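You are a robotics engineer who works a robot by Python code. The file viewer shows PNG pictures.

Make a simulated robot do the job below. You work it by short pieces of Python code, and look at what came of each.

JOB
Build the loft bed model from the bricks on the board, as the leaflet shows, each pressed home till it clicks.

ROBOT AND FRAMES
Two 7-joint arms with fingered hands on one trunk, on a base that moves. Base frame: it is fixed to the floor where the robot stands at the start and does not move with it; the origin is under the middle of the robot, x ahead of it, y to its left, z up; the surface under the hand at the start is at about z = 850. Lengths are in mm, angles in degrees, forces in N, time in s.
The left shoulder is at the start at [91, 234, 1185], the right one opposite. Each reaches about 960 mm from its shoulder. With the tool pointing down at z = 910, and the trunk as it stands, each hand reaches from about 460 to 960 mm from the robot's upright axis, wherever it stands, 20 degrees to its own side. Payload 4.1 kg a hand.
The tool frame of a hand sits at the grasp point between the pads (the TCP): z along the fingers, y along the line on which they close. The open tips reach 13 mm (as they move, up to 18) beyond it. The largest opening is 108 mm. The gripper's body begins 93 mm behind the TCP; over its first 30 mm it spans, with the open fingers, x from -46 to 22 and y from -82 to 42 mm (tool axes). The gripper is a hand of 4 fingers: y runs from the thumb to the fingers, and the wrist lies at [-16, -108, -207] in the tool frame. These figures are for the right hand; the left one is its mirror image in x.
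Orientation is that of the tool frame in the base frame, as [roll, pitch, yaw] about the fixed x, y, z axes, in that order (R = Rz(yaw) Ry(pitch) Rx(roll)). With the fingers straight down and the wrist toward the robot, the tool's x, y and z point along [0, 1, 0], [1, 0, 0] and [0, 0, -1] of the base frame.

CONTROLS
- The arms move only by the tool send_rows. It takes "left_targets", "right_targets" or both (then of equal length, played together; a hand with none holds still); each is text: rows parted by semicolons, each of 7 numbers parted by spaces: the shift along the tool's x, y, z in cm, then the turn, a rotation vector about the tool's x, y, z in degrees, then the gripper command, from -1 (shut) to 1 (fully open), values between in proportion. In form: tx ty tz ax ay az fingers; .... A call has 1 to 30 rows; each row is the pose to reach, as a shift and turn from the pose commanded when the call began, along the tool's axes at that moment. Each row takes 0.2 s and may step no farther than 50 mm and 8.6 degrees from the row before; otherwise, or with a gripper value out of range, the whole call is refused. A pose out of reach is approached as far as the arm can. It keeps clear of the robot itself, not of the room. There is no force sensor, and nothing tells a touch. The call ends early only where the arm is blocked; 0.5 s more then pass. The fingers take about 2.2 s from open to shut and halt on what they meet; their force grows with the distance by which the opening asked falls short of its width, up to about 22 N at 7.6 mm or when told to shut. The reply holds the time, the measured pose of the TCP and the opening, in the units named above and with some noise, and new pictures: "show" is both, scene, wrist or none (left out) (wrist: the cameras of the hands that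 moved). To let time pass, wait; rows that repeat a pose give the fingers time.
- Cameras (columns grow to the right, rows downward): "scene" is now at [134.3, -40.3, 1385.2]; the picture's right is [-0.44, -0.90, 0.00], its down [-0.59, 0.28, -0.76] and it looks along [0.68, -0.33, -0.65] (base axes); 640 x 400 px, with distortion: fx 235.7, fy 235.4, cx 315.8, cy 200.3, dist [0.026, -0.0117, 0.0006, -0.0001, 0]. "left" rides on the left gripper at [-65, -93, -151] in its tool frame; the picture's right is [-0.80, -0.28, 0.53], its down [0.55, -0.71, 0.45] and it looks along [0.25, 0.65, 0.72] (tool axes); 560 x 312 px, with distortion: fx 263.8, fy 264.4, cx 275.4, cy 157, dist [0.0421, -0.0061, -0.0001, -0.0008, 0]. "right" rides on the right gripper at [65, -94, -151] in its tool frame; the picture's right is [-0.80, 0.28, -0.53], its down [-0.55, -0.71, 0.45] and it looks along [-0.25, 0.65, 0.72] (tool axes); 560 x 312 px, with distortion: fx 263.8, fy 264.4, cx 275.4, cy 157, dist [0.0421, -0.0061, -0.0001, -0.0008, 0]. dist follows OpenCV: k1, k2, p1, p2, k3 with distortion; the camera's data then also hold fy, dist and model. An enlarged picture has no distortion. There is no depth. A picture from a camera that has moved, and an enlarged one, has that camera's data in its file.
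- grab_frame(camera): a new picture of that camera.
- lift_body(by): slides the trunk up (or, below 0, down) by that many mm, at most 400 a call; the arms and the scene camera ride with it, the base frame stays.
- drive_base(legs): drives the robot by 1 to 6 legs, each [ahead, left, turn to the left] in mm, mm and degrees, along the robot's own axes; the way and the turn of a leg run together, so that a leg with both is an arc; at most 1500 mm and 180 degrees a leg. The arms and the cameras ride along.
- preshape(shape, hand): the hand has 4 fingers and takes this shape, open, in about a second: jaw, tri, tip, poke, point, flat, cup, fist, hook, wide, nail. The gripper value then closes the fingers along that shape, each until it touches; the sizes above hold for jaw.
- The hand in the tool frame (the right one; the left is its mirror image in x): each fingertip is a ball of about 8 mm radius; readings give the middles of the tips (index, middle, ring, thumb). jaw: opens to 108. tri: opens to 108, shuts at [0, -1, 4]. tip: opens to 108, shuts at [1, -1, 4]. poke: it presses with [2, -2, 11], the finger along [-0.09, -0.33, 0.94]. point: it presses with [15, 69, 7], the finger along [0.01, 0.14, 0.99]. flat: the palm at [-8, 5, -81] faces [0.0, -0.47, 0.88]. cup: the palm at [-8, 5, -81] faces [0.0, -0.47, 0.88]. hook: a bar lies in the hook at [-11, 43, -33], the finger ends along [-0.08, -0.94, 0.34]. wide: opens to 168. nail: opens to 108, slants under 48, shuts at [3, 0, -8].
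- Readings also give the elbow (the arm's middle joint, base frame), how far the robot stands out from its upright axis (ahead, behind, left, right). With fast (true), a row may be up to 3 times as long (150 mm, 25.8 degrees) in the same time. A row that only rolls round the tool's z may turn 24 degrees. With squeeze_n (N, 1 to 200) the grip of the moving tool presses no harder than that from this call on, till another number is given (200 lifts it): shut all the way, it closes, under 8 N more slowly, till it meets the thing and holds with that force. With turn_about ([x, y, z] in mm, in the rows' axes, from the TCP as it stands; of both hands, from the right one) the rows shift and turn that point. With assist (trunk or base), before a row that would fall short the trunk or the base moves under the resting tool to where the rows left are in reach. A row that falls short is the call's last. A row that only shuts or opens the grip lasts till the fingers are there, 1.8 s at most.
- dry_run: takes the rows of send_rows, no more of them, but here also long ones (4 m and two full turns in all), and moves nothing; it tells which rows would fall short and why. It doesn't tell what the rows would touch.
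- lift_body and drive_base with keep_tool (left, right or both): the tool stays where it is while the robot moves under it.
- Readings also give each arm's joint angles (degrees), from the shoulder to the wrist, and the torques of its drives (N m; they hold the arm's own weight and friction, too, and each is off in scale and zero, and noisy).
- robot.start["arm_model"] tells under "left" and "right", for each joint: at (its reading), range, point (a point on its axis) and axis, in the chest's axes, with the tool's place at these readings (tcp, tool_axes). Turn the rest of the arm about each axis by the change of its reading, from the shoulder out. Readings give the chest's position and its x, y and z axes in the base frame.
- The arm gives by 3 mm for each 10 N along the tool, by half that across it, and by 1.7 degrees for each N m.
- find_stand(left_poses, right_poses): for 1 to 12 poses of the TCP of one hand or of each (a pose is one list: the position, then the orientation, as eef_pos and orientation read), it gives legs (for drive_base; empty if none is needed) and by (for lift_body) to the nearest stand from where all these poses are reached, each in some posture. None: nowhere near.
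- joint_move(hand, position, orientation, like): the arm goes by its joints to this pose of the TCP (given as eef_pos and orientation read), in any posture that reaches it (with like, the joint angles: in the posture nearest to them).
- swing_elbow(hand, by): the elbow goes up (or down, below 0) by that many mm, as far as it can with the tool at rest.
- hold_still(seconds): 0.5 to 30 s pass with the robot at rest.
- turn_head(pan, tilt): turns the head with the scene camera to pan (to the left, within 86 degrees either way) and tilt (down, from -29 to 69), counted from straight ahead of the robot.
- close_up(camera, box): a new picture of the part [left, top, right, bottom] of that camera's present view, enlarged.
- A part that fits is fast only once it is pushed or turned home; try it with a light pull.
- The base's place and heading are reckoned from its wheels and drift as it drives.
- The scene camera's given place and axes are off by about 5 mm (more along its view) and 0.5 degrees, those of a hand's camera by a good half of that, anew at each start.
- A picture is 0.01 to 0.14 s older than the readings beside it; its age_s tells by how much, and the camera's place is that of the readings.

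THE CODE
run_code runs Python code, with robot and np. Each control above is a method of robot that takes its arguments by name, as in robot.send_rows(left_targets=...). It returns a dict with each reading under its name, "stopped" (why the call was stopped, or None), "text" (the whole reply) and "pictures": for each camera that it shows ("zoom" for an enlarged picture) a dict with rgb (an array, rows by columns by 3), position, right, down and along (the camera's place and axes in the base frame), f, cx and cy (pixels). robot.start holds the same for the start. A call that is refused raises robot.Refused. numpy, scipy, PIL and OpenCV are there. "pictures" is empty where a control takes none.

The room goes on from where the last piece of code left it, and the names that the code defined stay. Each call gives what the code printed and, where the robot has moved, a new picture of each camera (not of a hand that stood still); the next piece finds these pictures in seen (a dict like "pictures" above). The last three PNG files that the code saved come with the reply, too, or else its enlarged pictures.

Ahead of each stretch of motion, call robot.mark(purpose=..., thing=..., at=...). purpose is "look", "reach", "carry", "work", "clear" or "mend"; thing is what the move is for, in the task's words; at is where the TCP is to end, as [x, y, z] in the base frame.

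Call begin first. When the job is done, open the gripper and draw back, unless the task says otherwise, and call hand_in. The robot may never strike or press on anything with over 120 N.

Request:
begin()

```text
The code runs in /workdir/runs/start0.
clock: 0.0
left_eef_pos: [692.3, 89.3, 1185.4]
left_orientation: [-179.9, -0.1, 90.0]
left_grip_width: 107.4
left_shape: jaw
left_fingertips: [[-8.7, 60.6, 3.0], [9.5, 61.9, 3.6], [27.3, 61.7, 0.5], [6.6, -61.2, 1.8]]
left_joint angles: [77.4, 30.7, -31.5, 101.0, 47.5, -115.7, 58.1]
left_joint torques: [26.51, 7.41, 6.4, 2.46, -1.25, 0.56, -0.32]
left_elbow: [464.6, 323.6, 1150.9]
right_eef_pos: [541.4, -439.3, 1109.9]
right_orientation: [-180.0, 0.1, 90.0]
right_grip_width: 107.8
right_shape: jaw
right_fingertips: [[9.0, 61.3, 3.6], [-10.0, 61.7, 3.5], [-27.9, 62.0, 0.1], [-6.4, -61.6, 2.2]]
right_joint angles: [27.5, 73.0, 7.3, 127.4, 71.6, -99.0, 40.7]
right_joint torques: [14.22, 14.06, 8.25, 1.1, -1.12, 0.8, 0.04]
right_elbow: [206.0, -598.3, 1097.2]
trunk travel left (down, up): [-675.0, 265.0]
robot x, y, heading: [-2.4, 1.1, 0.1]
stands out: [774.0, 289.0, 395.0, 679.0]
chest position: [4.7, -0.2, 1168.5]
chest axes: [[1.0, 0.0, -0.0041], [0.0, 1.0, 0.0015], [0.0041, -0.0015, 1.0]]
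head pan, tilt: [-25.9, 40.4]
at 0 s; pictures: scene, right, left
```

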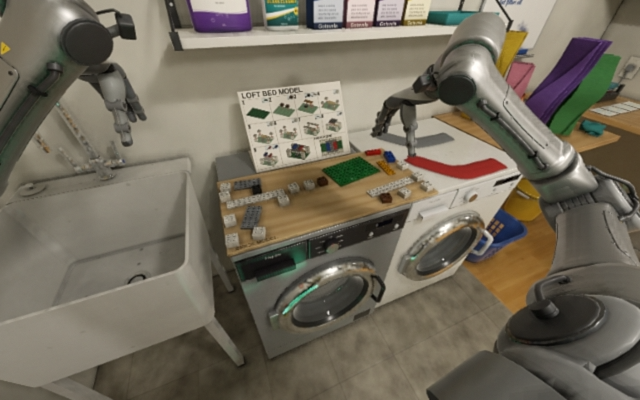

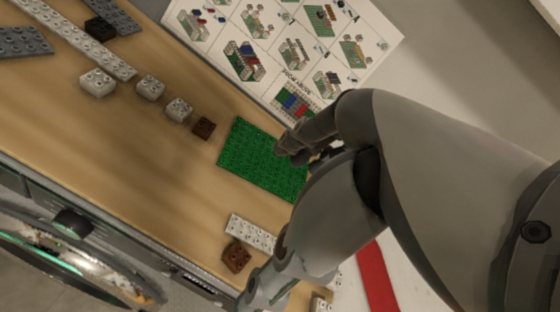

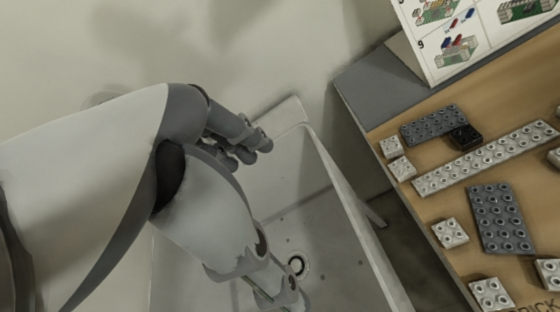

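```python
print(robot.start.keys())
for k,v in robot.start['pictures'].items():
    print(k,{a:b for a,b in v.items() if a!='rgb'})
print(robot.start['arm_model'])
r=robot.close_up(camera='scene',box=[230,75,360,175])
z1=r['pictures']['zoom']; print(z1['rgb'].shape,{a:b for a,b in z1.items() if a!='rgb'})
r=robot.close_up(camera='scene',box=[210,165,340,255])
z2=r['pictures']['zoom']
r=robot.close_up(camera='scene',box=[310,135,445,220])
z3=r['pictures']['zoom']
```

```text
dict_keys(['stopped', 'text', 'clock', 'left_eef_pos', 'left_orientation', 'left_grip_width', 'left_shape', 'left_fingertips', 'left_joint angles', 'left_joint torques', 'left_elbow', 'right_eef_pos', 'right_orientation', 'right_grip_width', 'right_shape', 'right_fingertips', 'right_joint angles', 'right_joint torques', 'right_elbow', 'trunk travel left (down, up)', 'robot x, y, heading', 'stands out', 'chest position', 'chest axes', 'head pan, tilt', 'pictures', 'arm_model'])
scene {'position': array([ 134.3,  -40.3, 1385.2]), 'right': array([-4.371e-01, -8.994e-01,  4.000e-04]), 'down': array([-0.5861,  0.2845, -0.7586]), 'along': array([ 0.6822, -0.3318, -0.6515]), 'f': 235.7, 'cx': 315.8, 'cy': 200.3, 'fy': 235.4, 'dist': array([ 0.026 , -0.0117,  0.0006, -0.0001,  0.    ]), 'model': 'radial', 'age_s': 0.024}
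right {'position': array([ 447.4, -373.9, 1260.6]), 'right': array([ 0.2839, -0.7985,  0.5308]), 'down': array([-0.7065, -0.5485, -0.4472]), 'along': array([ 0.6482, -0.2481, -0.7198]), 'f': 263.8, 'cx': 275.4, 'cy': 157.0, 'fy': 264.4, 'dist': array([ 0.0421, -0.0061, -0.0001, -0.0008,  0.    ]), 'model': 'radial', 'age_s': 0.038}
left {'position': array([ 599.6,   25. , 1336.3]), 'right': array([-0.2827, -0.7975, -0.533 ]), 'down': array([-0.7074,  0.5486, -0.4456]), 'along': array([ 0.6478,  0.2511, -0.7193]), 'f': 263.8, 'cx': 275.4, 'cy': 157.0, 'fy': 264.4, 'dist': array([ 0.0421, -0.0061, -0.0001, -0.0008,  0.    ]), 'model': 'radial', 'age_s': 0.027}
{'left': {'at': [77.38, 30.68, -31.48, 100.97, 47.54, -115.68, 58.05], 'range': [[-66.0, 170.0], [-23.0, 147.0], [-147.0, 147.0], [2.0, 144.0], [-164.0, 164.0], [-115.0, 115.0], [-172.0, 172.0]], 'point': [[65.3, 167.4, 0.3], [86.4, 236.0, 16.5], [195.5, 268.8, 1.5], [459.5, 322.6, -13.9], [503.0, 246.4, 52.9], [573.1, 109.7, 229.1], [606.5, 109.6, 185.3]], 'axis': [[0.0012, -0.9558, -0.2941], [0.2148, -0.287, 0.9336], [-0.9494, -0.2855, 0.1306], [0.0832, -0.63, -0.7722], [-0.1166, 0.7634, -0.6353], [-0.6739, -0.5307, -0.514], [-0.6069, 0.0011, 0.7948]], 'slides': [False, False, False, False, False, False, False], 'tcp': [682.7, 93.1, 22.8], 'tool_axes': [[-0.0009, 1.0, -0.002], [1.0, 0.0009, 0.0064], [0.0064, -0.002, -1.0]]}, 'right': {'at': [27.48, 72.96, 7.3, 127.43, 71.57, -98.96, 40.71], 'range': [[-66.0, 170.0], [-23.0, 147.0], [-147.0, 147.0], [2.0, 144.0], [-164.0, 164.0], [-115.0, 115.0], [-172.0, 172.0]], 'point': [[65.3, -163.9, 0.8], [75.3, -236.8, 3.3], [105.2, -344.5, -23.1], [201.2, -592.8, -67.4], [276.4, -546.2, -1.6], [422.5, -450.6, 153.9], [455.9, -450.7, 110.2]], 'axis': [[-0.0012, -0.9549, 0.297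], [-0.8854, -0.137, -0.4442], [0.2605, -0.9377, -0.23], [-0.4944, -0.3341, 0.8024], [0.5002, 0.6456, 0.577], [0.5181, -0.7571, 0.3979], [0.6074, -0.0018, -0.7944]], 'slides': [False, False, False, False, False, False, False], 'tcp': [532.2, -434.9, -52.4], 'tool_axes': [[0.0, 1.0, -0.0022], [1.0, 0.0, 0.007], [0.007, -0.0022, -1.0]]}}
(397, 640, 3) {'position': array([ 134.3,  -40.3, 1385.2]), 'right': array([-4.371e-01, -8.994e-01,  4.000e-04]), 'down': array([-0.5861,  0.2845, -0.7586]), 'along': array([ 0.6822, -0.3318, -0.6515]), 'f': 940.2, 'cx': 402.4, 'cy': 497.5, 'age_s': 0.024}
at 0 s; pictures: 002_zoom.png, 003_zoom.png, 004_zoom.png
```

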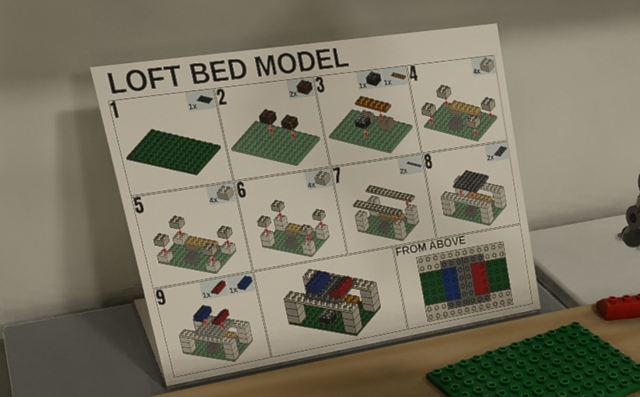

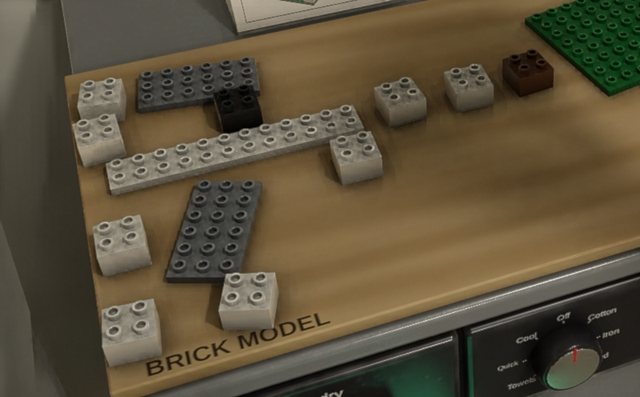

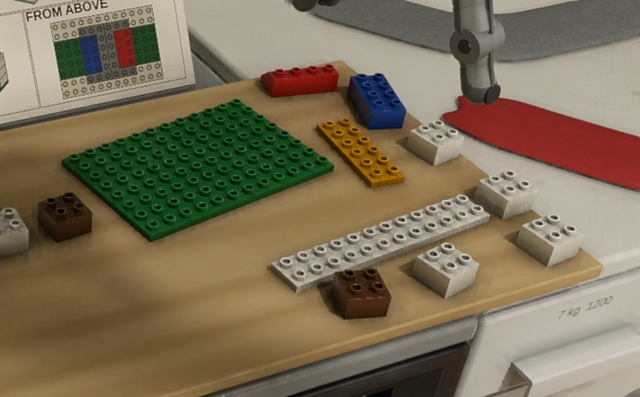

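```python
from PIL import Image
import cv2
def zoom(cam,box):
    return robot.close_up(camera=cam,box=box)['pictures']['zoom']
def save(img,name,s=1):
    im=Image.fromarray(img)
    if s!=1: im=im.resize((int(im.width*s),int(im.height*s)),Image.LANCZOS)
    im.save(name)
a=zoom('scene',[238,88,298,128]); save(a['rgb'],'a.png',1.5); print(a['f'])
b=zoom('scene',[285,82,345,122]); save(b['rgb'],'b.png',1.5)
c=zoom('scene',[280,128,350,168]); save(c['rgb'],'c.png',1.5)
```

```text
2345.7
at 0 s; pictures: a.png, b.png, c.png
```

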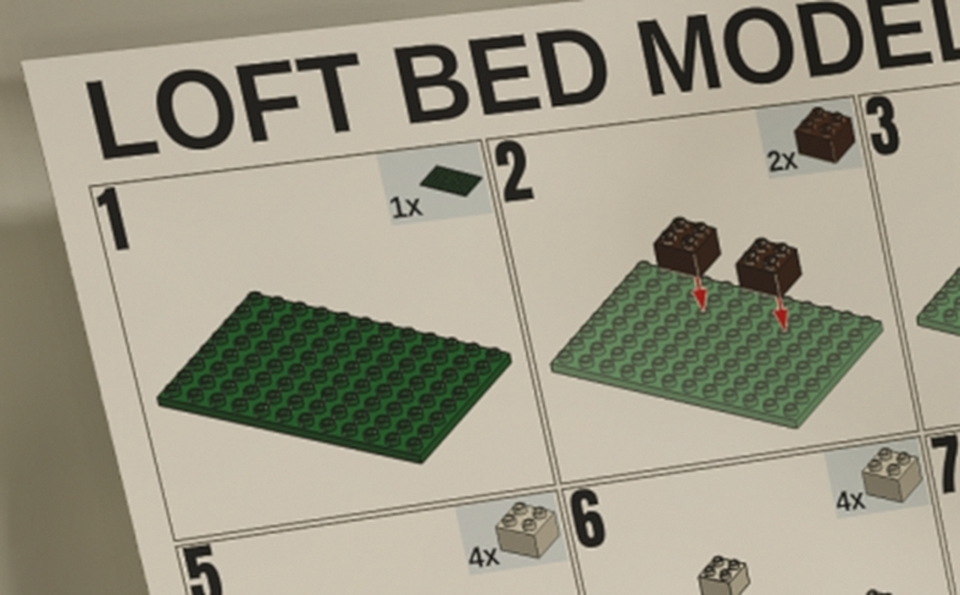

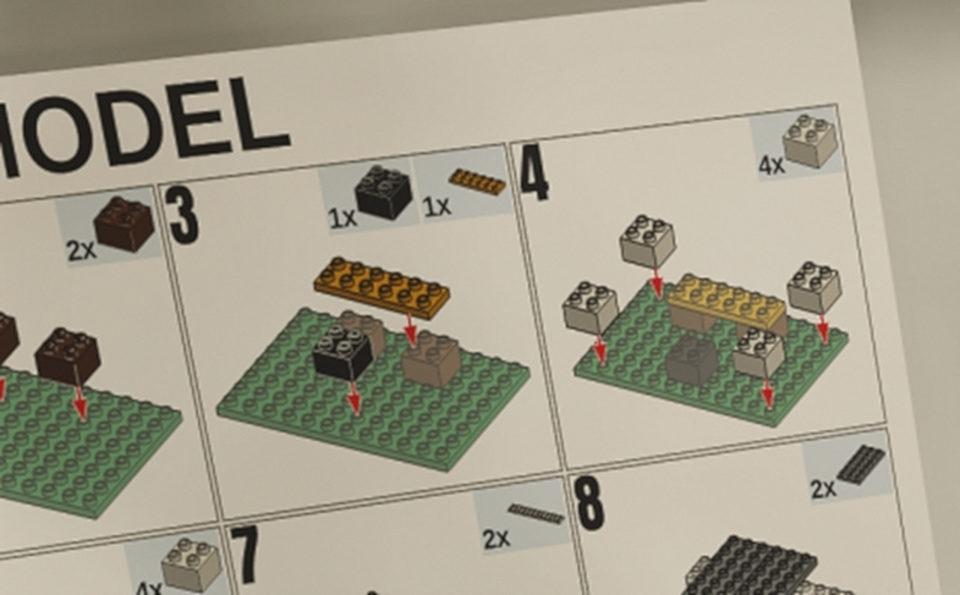

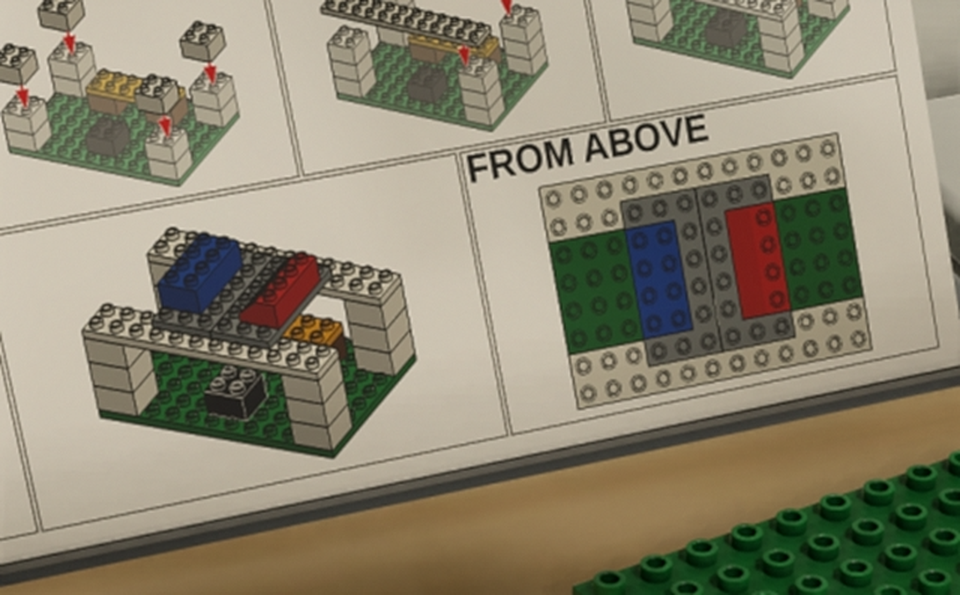

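```python
a=zoom('scene',[245,118,305,158]); save(a['rgb'],'a.png',1.5); print(a['f'])
b=zoom('scene',[290,105,350,145]); save(b['rgb'],'b.png',1.5)
c=zoom('scene',[250,138,310,176]); save(c['rgb'],'c.png',1.5)
```

```text
2340.8
at 0 s; pictures: a.png, b.png, c.png
```

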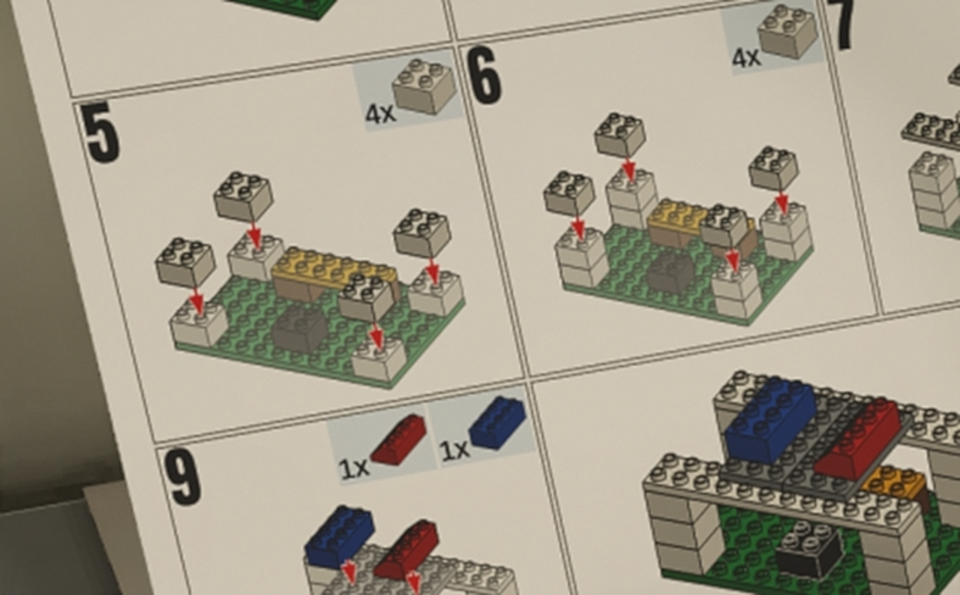

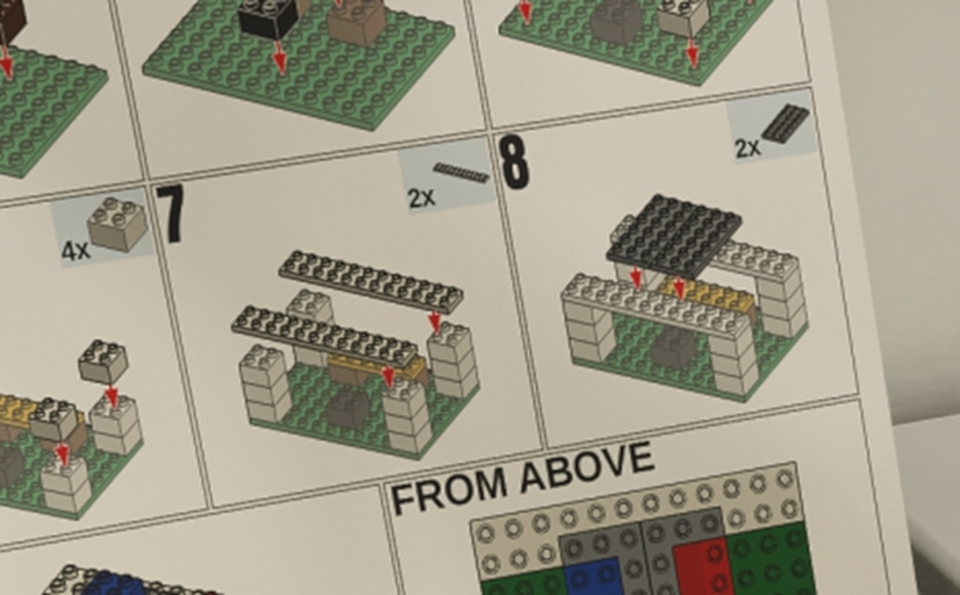

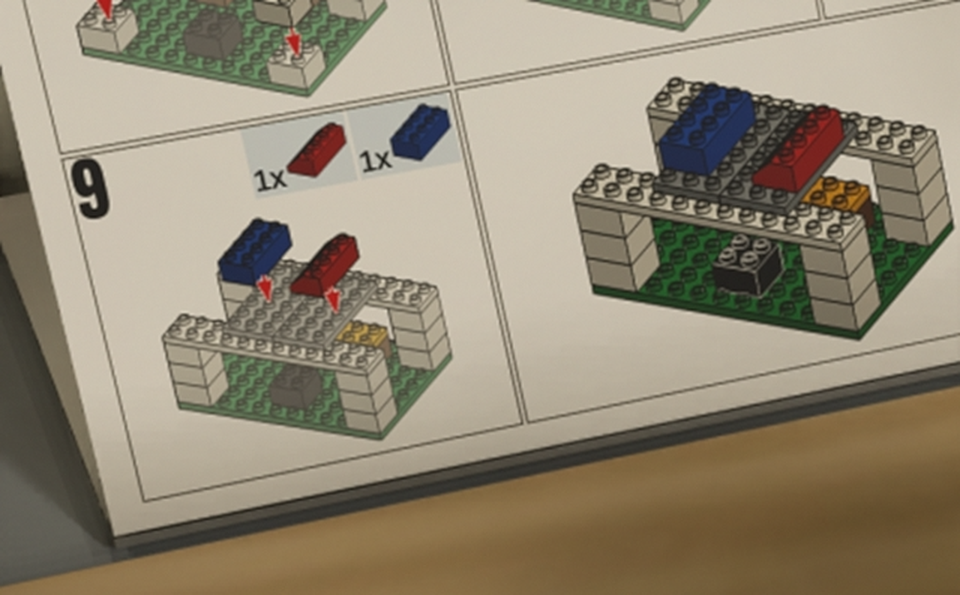

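```python
a=zoom('right',[280,0,400,70]); save(a['rgb'],'a.png',1.7); print(a['f'])
b=zoom('right',[170,0,290,90]); save(b['rgb'],'b.png',1.7)
c=zoom('right',[250,40,370,130]); save(c['rgb'],'c.png',1.7)
```

```text
1197.2
at 0 s; pictures: a.png, b.png, c.png
```

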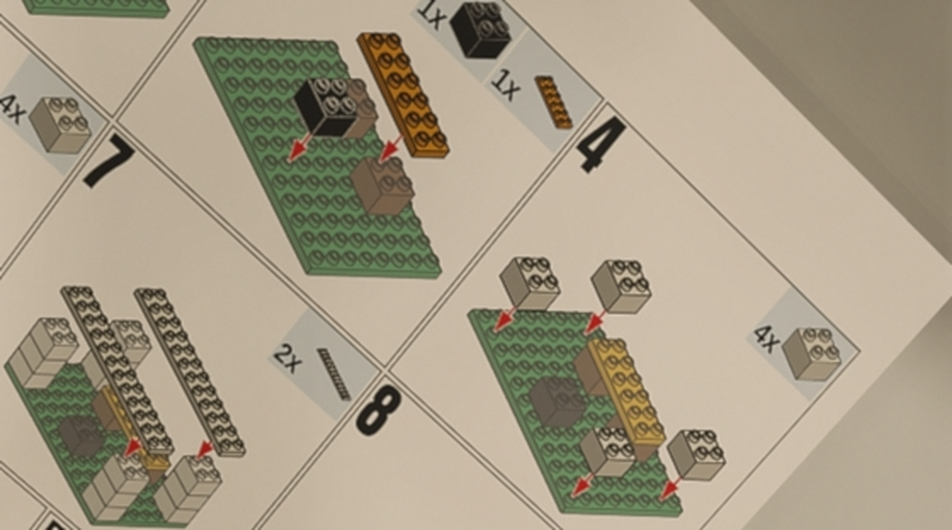

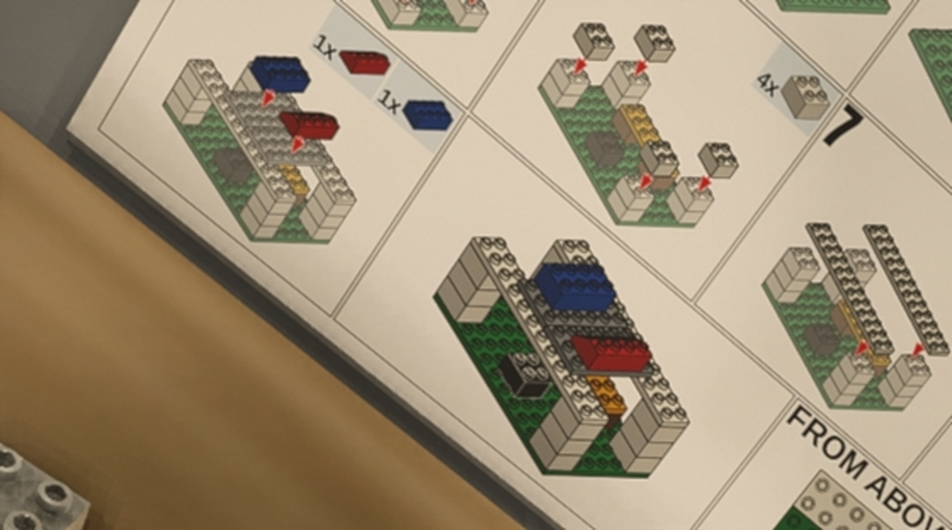

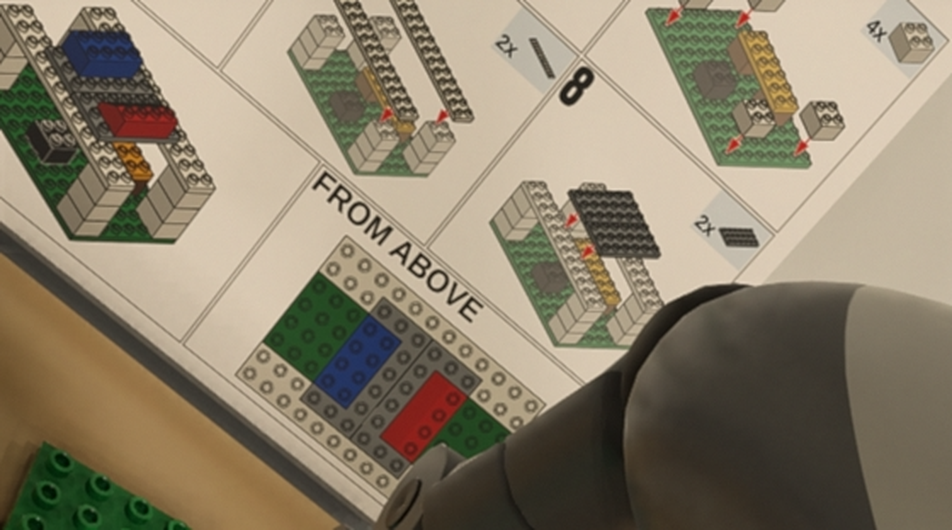

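```python
a=zoom('right',[296,0,346,42]); save(a['rgb'],'a.png',2); print(a['f'],a['rgb'].shape)
b=zoom('right',[336,26,386,72]); save(b['rgb'],'b.png',2)
c=zoom('scene',[268,96,298,118]); save(c['rgb'],'c.png',1.8);print(c['f'],c['rgb'].shape)
```

```text
2013.1 (312, 560, 3)
3654.6 (397, 640, 3)
at 0 s; pictures: a.png, b.png, c.png
```

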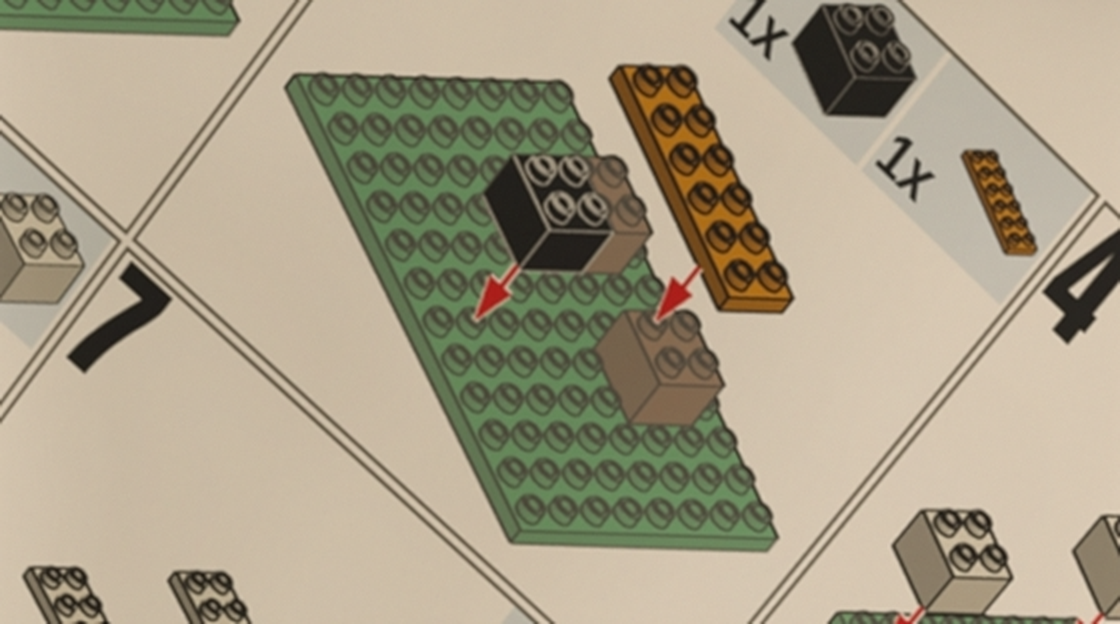

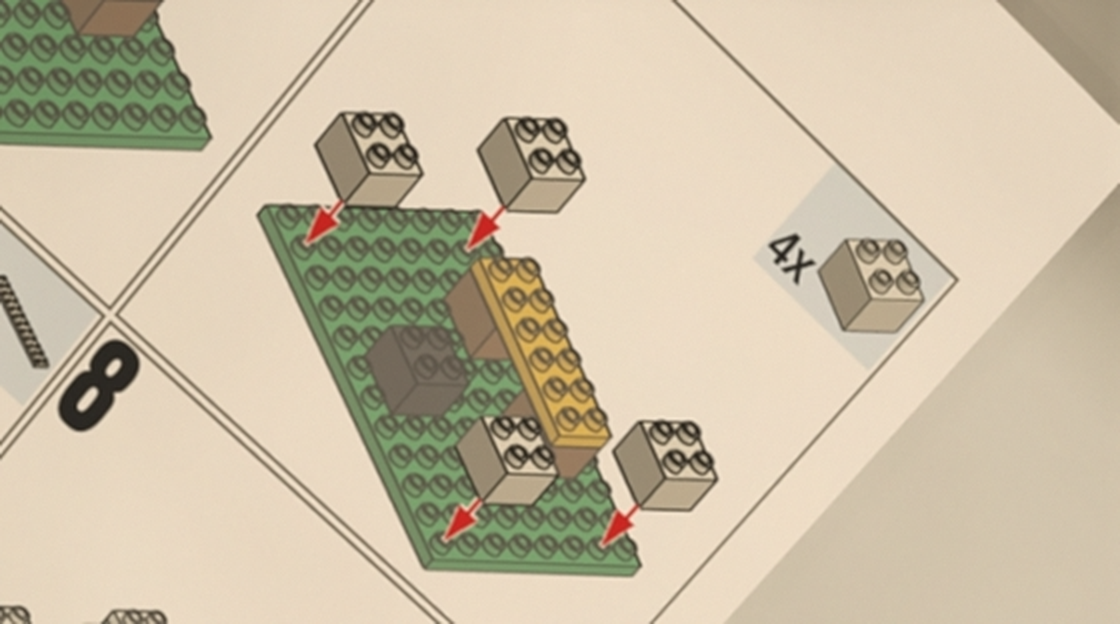

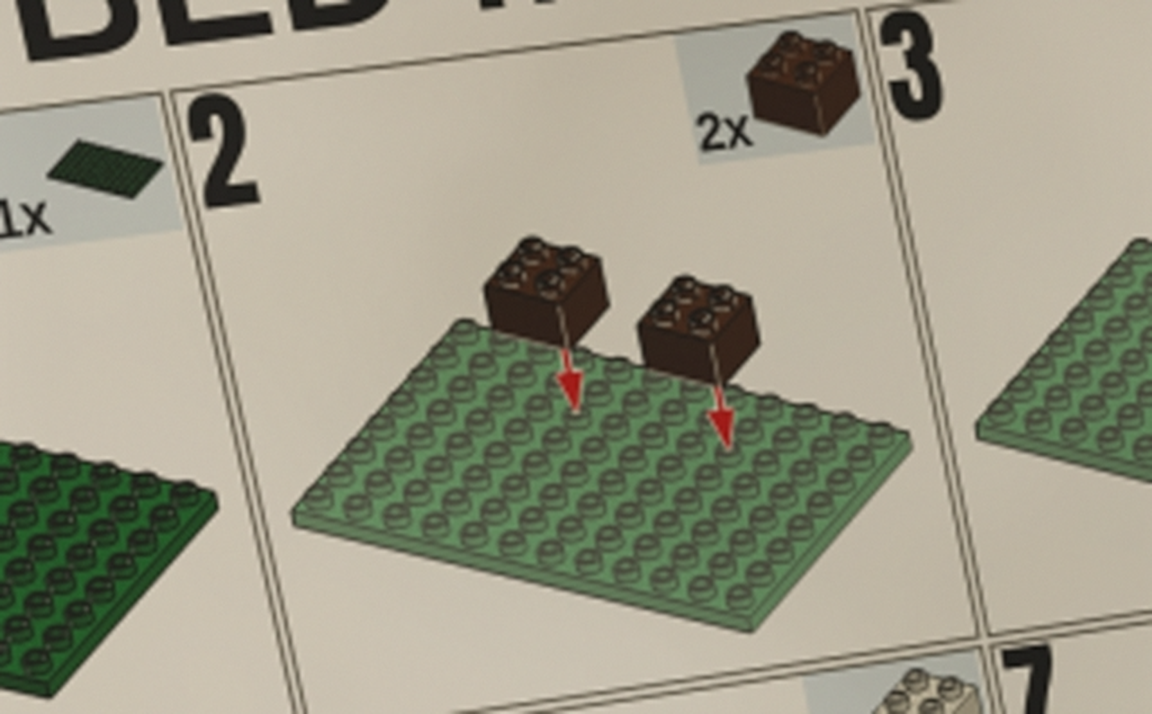

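```python
from scipy.spatial.transform import Rotation as Rot
from scipy.optimize import least_squares
def camR(p): return np.array([p['right'],p['down'],p['along']],float)
def proj(p,X):
    X=np.atleast_2d(np.array(X,float)); c=(X-np.array(p['position']))@camR(p).T
    x=c[:,0]/c[:,2]; y=c[:,1]/c[:,2]
    if 'dist' in p and p['dist'] is not None:
        k1,k2,p1,p2,k3=p['dist']; r2=x*x+y*y; rad=1+k1*r2+k2*r2*r2+k3*r2**3
        x,y=x*rad+2*p1*x*y+p2*(r2+2*x*x), y*rad+p1*(r2+2*y*y)+2*p2*x*y
    return np.stack([p['f']*x+p['cx'],p.get('fy',p['f'])*y+p['cy']],1)
def ray(p,uv):
    uv=np.atleast_2d(np.array(uv,float))
    if 'dist' in p and p['dist'] is not None:
        K=np.array([[p['f'],0,p['cx']],[0,p.get('fy',p['f']),p['cy']],[0,0,1]])
        n=cv2.undistortPoints(uv.reshape(-1,1,2),K,np.array(p['dist'],float)).reshape(-1,2)
    else: n=(uv-[p['cx'],p['cy']])/p['f']
    d=np.c_[n,np.ones(len(n))]@camR(p); return d/np.linalg.norm(d,axis=1)[:,None]
def hit(p,uv,z):
    d=ray(p,uv); o=np.array(p['position']); return o+d*((z-o[2])/d[:,2])[:,None]
def ortho(p,z,x0,x1,y0,y1,s):
    # picture up = +x, left = +y
    xs=np.arange(x1,x0,-1/s); ys=np.arange(y1,y0,-1/s)
    X,Y=np.meshgrid(xs,ys,indexing='ij')
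    uv=proj(p,np.c_[X.ravel(),Y.ravel(),np.full(X.size,z)]).astype(np.float32)
    return cv2.remap(p['rgb'],uv[:,0].reshape(X.shape),uv[:,1].reshape(X.shape),cv2.INTER_CUBIC)
S0=robot.start['pictures']
gs=zoom('scene',[318,150,384,192]); gr=zoom('right',[205,110,325,210])
save(gs['rgb'],'a.png',1.5); save(gr['rgb'],'b.png',1.7)
o=ortho(S0['scene'],855,400,900,-700,150,1.3); save(o,'c.png')
```

```text
at 0 s; pictures: a.png, b.png, c.png
```

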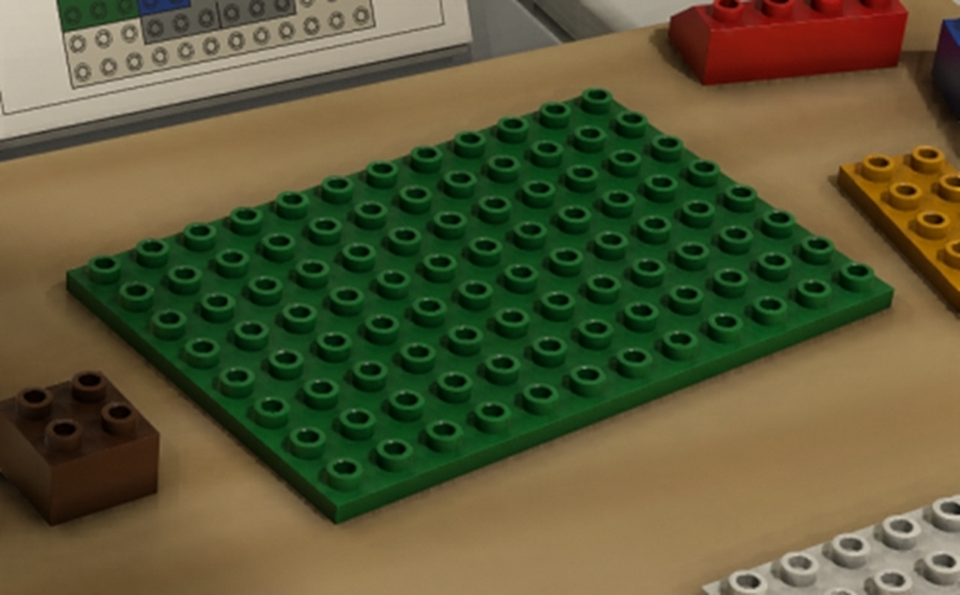

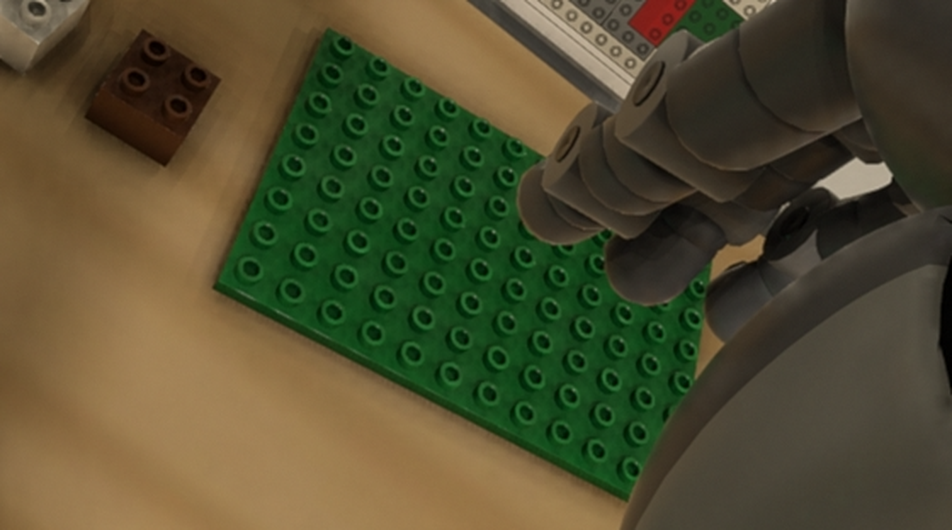

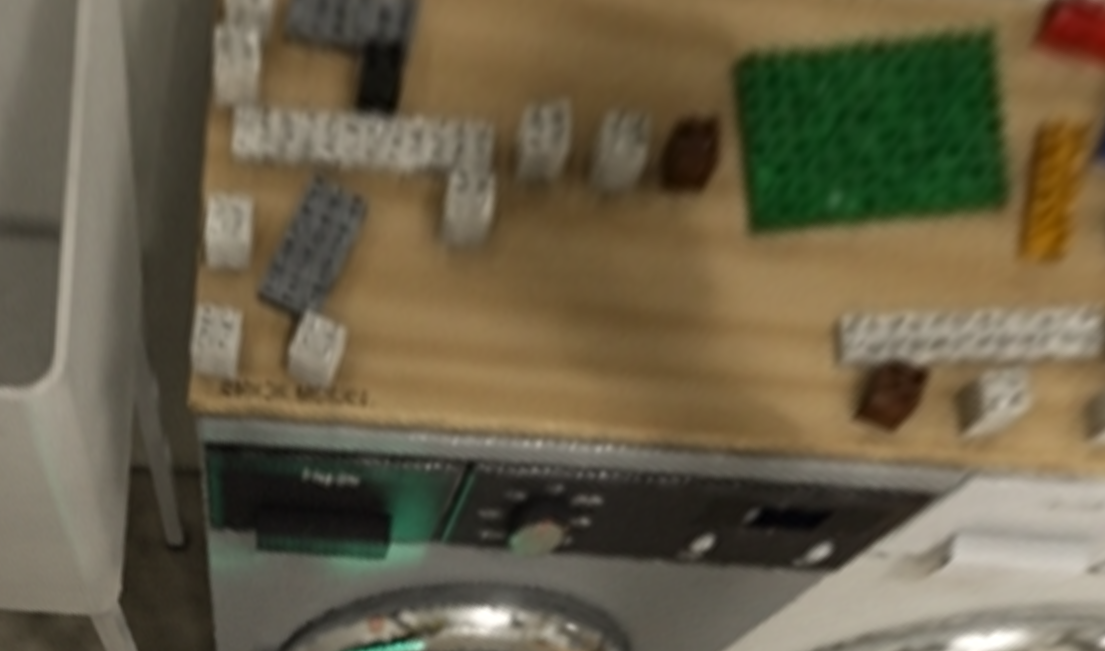

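```python
def tri(pl):
    A=np.zeros((3,3));b=np.zeros(3)
    for p,uv in pl:
        d=ray(p,uv)[0];M=np.eye(3)-np.outer(d,d);A+=M;b+=M@np.array(p['position'])
    X=np.linalg.solve(A,b)
    res=[np.linalg.norm(np.cross(ray(p,uv)[0],X-np.array(p['position']))) for p,uv in pl]
    return X,np.round(res,1)
def un(uv,s): return (np.array(uv,float)+0.5)/s-0.5
np.set_printoptions(precision=2,suppress=True,linewidth=160)
for a,b in [((344,469),(250,267)),((105,263),(343,44)),((815,288),(630,468))]:
    print(tri([(gs,un(a,1.5)),(gr,un(b,1.7))]))
for z in (855,860,865,870,875,880):
    P=hit(gs,un([(344,469),(105,263),(597,95),(858,271)],1.5),z)
    Q=hit(gr,un([(250,267),(343,44),(630,468)],1.7),z)
    print(z,np.linalg.norm(P[0]-P[1])/7,np.linalg.norm(P[1]-P[2])/11,np.linalg.norm(P[2]-P[3])/7,np.linalg.norm(P[3]-P[0])/11,'|',np.linalg.norm(Q[0]-Q[1])/7,np.linalg.norm(Q[0]-Q[2])/10)
```

```text
(array([ 708.12, -418.32,  883.97]), array([3., 3.]))
(array([ 812.22, -405.77,  887.55]), array([1.7, 1.7]))
(array([ 718.93, -568.74,  888.88]), array([4.7, 4.7]))
855 16.71669125187045 16.57907440749791 16.66997656140136 16.64818591226147 | 16.507001252507187 16.47633286975738
860 16.559046106153087 16.422727044168052 16.512771954070136 16.49118679954682 | 16.303512578289904 16.273222257457604
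865 16.40140096043569 16.26637968083819 16.355567346738916 16.334187686832177 | 16.100023904072604 16.070111645157848
870 16.243755814718327 16.110032317508356 16.19836273940772 16.17718857411753 | 15.896535229855303 15.867001032858065
875 16.08611066900093 15.953684954178499 16.041158132076532 16.020189461402882 | 15.693046555637986 15.663890420558307
880 15.928465523283567 15.797337590848628 15.883953524745309 15.86319034868822 | 15.489557881420719 15.460779808258522
at 0 s; pictures: none, as the robot has not moved
```

```python
zl=zoom('left',[370,90,560,215]); zr=zoom('right',[0,0,160,110]); zs=zoom('scene',[214,176,294,226])
save(zl['rgb'],'a.png',2); save(zr['rgb'],'b.png',2); save(zs['rgb'],'c.png',1.75)
```

```text
at 0 s; pictures: a.png, b.png, c.png
```

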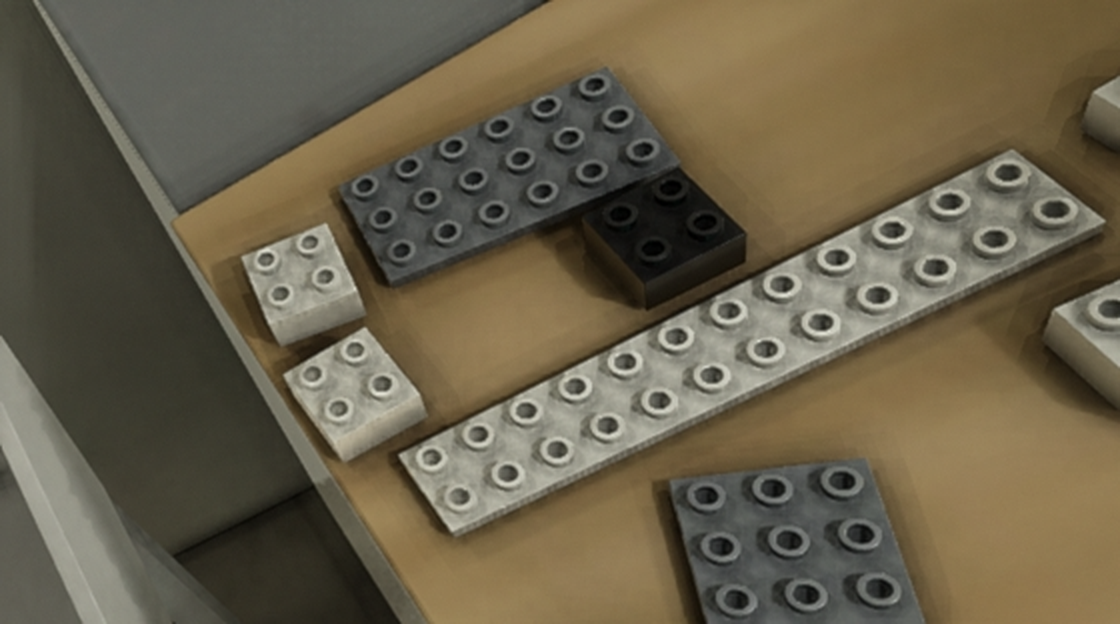

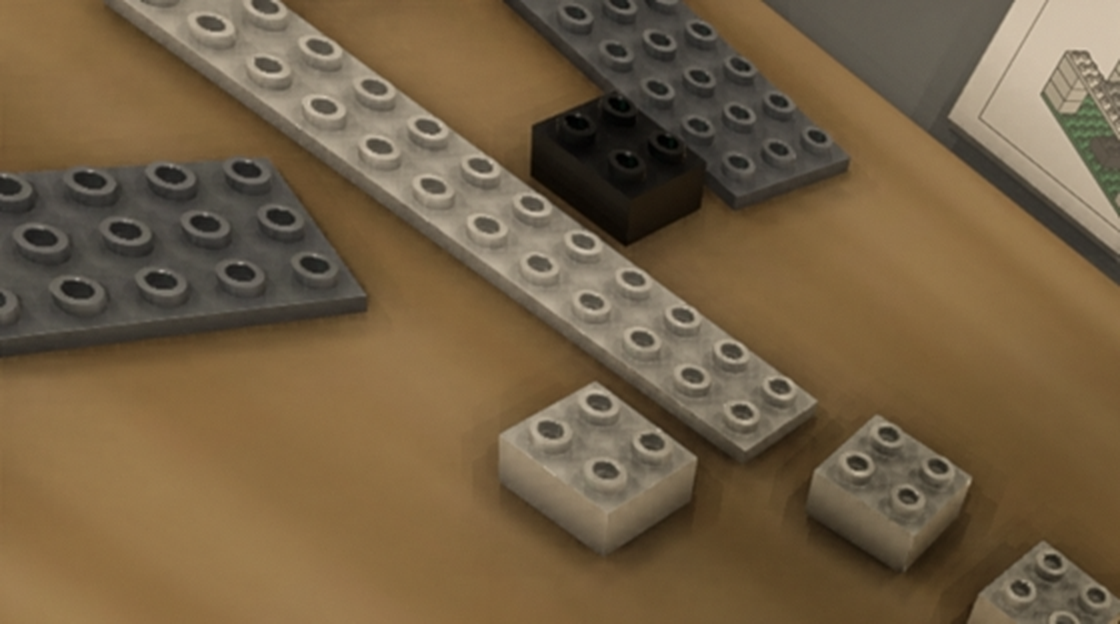

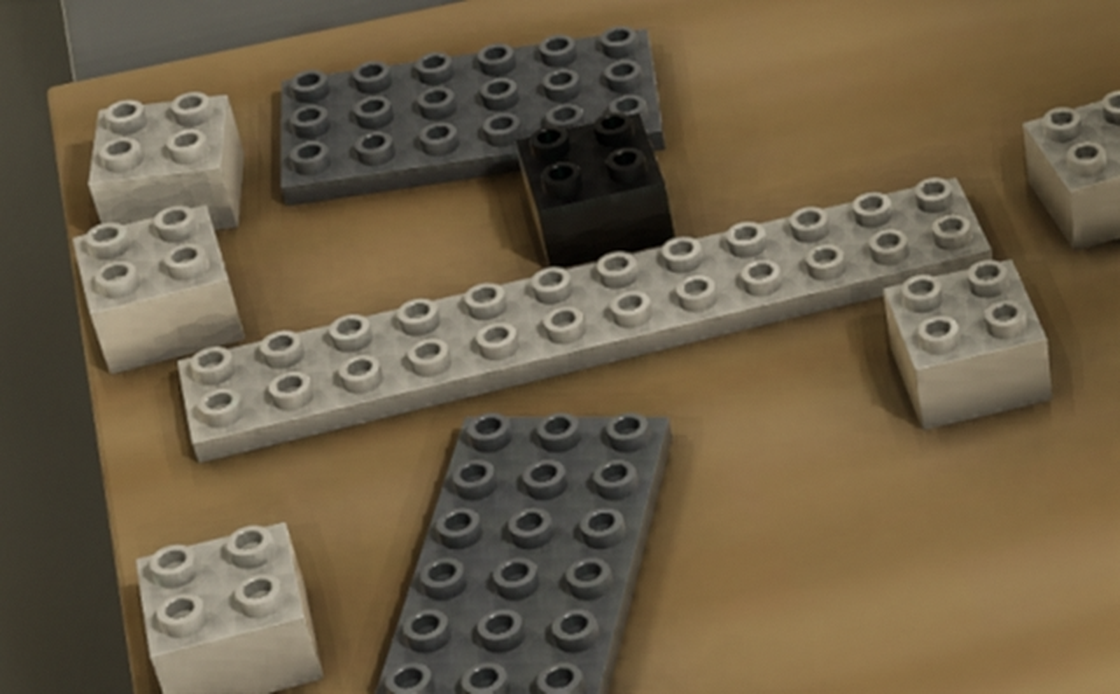

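```python
D={'wp near right':((1055,210),(741,413),(951,229)),
'wp far right':((1009,174),(779,388),(933,191)),
'wp near 2nd':((508,474),(212,25),(290,388)),
'gp far right':((594,85),(816,137),(618,39)),
'gp near right':((641,149),(737,163),(629,107)),
'gp2 far right':((842,481),(314,265),(626,429)),
'gp2 far left':((706,495),(248,171),(487,429)),
'blk near left':((653,249),(577,123),(561,175)),
'blk near right':((704,222),(626,161),(625,160)),
'wp top corner':((1105,220),(744,447),(990,245)),
'blk top corner':((746,234),(629,199),(664,183)),
'blk bot corner':((745,262),(627,244),(673,238)),
}
for k,(a,b,c) in D.items():
    print(k,tri([(zl,un(a,2)),(zr,un(b,2))]),tri([(zl,un(a,2)),(zr,un(b,2)),(zs,un(c,1.75))]))
for z in (865,870,875):
    P=hit(zl,un([(458,497),(1055,210)],2),z);Q=hit(zr,un([(212,25),(741,413)],2),z);T=hit(zs,un([(218,405),(951,229)],1.75),z)
    print(z,np.linalg.norm(P[0]-P[1])/11,np.linalg.norm(Q[0]-Q[1])/10,np.linalg.norm(T[0]-T[1])/11,P[1],Q[1],T[1])
```

```text
wp near right (array([ 765.26, -207.08,  866.04]), array([1.3, 1.3])) (array([ 763.45, -210.32,  868.79]), array([4.2, 3. , 6. ]))
wp far right (array([ 781.21, -208.08,  866.1 ]), array([1.1, 1.1])) (array([ 779.3 , -211.28,  869.13]), array([4.3, 2.9, 6. ]))
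wp near 2nd (array([775.58, -45.59, 865.44]), array([0.9, 0.9])) (array([773.62, -49.37, 869.38]), array([4.2, 2.2, 5.1]))
gp far right (array([ 881.88, -153.16,  866.23]), array([1.4, 1.4])) (array([ 879.18, -156.72,  869.57]), array([4.5, 3.1, 6.3]))
gp near right (array([ 850.52, -146.96,  865.89]), array([1.6, 1.6])) (array([ 847.87, -150.75,  869.46]), array([4.8, 3.4, 6.5]))
gp2 far right (array([ 726.63, -113.8 ,  865.98]), array([1., 1.])) (array([ 725.15, -117.13,  869.17]), array([4. , 2.3, 5.2]))
gp2 far left (array([740.88, -84.67, 865.52]), array([1., 1.])) (array([739.32, -88.06, 869.02]), array([4. , 2.2, 5. ]))
blk near left (array([ 811.26, -121.79,  879.05]), array([1.1, 1.1])) (array([ 809.03, -125.4 ,  882.56]), array([4.5, 2.6, 5.9]))
blk near right (array([ 810.26, -137.83,  879.05]), array([1.3, 1.3])) (array([ 808.05, -141.38,  882.53]), array([4.5, 2.9, 6. ]))
wp top corner (array([ 757.03, -213.88,  863.56]), array([1.1, 1.1])) (array([ 755.13, -217.24,  866.78]), array([4.5, 2.9, 6.3]))
blk top corner (array([ 801.98, -144.88,  874.77]), array([1.1, 1.1])) (array([ 799.79, -148.41,  878.42]), array([4.5, 2.7, 6. ]))
blk bot corner (array([ 802.2 , -145.04,  856.76]), array([0.7, 0.7])) (array([ 800.08, -148.4 ,  860.53]), array([4.4, 2.3, 5.8]))
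865 16.300454523058526 16.157509881630574 16.401062298336168 [ 766.88 -208.41  865.  ] [ 764.56 -206.4   865.  ] [ 768.78 -217.84  865.  ]
870 16.127523751542945 15.953294640457296 16.243420407733165 [ 765.11 -205.93  870.  ] [ 760.55 -208.51  870.  ] [ 762.68 -216.14  870.  ]
875 15.95459298002737 15.749079399284003 16.085778517130166 [ 763.33 -203.45  875.  ] [ 756.55 -210.63  875.  ] [ 756.58 -214.43  875.  ]
at 0 s; pictures: none, as the robot has not moved
```

```python
def mosaic(pics,z,x0,x1,y0,y1,s):
    xs=np.arange(x1,x0,-1/s); ys=np.arange(y1,y0,-1/s)
    X,Y=np.meshgrid(xs,ys,indexing='ij'); P=np.c_[X.ravel(),Y.ravel(),np.full(X.size,z)]
    out=np.zeros(X.shape+(3,),np.uint8); best=np.zeros(X.shape)
    for p in pics:
        uv=proj(p,P).astype(np.float32); h,w=p['rgb'].shape[:2]
        u=uv[:,0].reshape(X.shape); v=uv[:,1].reshape(X.shape)
        m=np.minimum(np.minimum(u,w-1-u),np.minimum(v,h-1-v))
        im=cv2.remap(p['rgb'],u,v,cv2.INTER_CUBIC); k=m>best
        out[k]=im[k]; best[k]=m[k]
    return out
def grid(img,x0,x1,y0,y1,s,step=50):
    im=img.copy()
    for x in range(int(np.ceil(x0/step))*step,int(x1)+1,step):
        r=int((x1-x)*s); cv2.line(im,(0,r),(12,r),(255,255,0),1); cv2.putText(im,str(x),(14,r+4),0,0.4,(255,255,0),1)
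        for y in range(int(np.ceil(y0/step))*step,int(y1)+1,step):
            c=int((y1-y)*s); cv2.drawMarker(im,(c,r),(0,255,255),cv2.MARKER_CROSS,6,1)
    for y in range(int(np.ceil(y0/step))*step,int(y1)+1,step):
        c=int((y1-y)*s); cv2.putText(im,str(y),(c-14,12),0,0.4,(255,255,0),1)
    return im
SZ0=[zoom('scene',b) for b in ([212,170,312,232],[215,200,315,262],[280,150,380,212],[345,140,445,202],[345,160,445,222])]
m=mosaic(SZ0,882,520,900,-420,20,2.6); save(grid(m,520,900,-420,20,2.6),'a.png')
m=mosaic(SZ0,882,500,880,-820,-380,2.6); save(grid(m,500,880,-820,-380,2.6),'b.png')
```

```text
at 0 s; pictures: a.png, b.png
```

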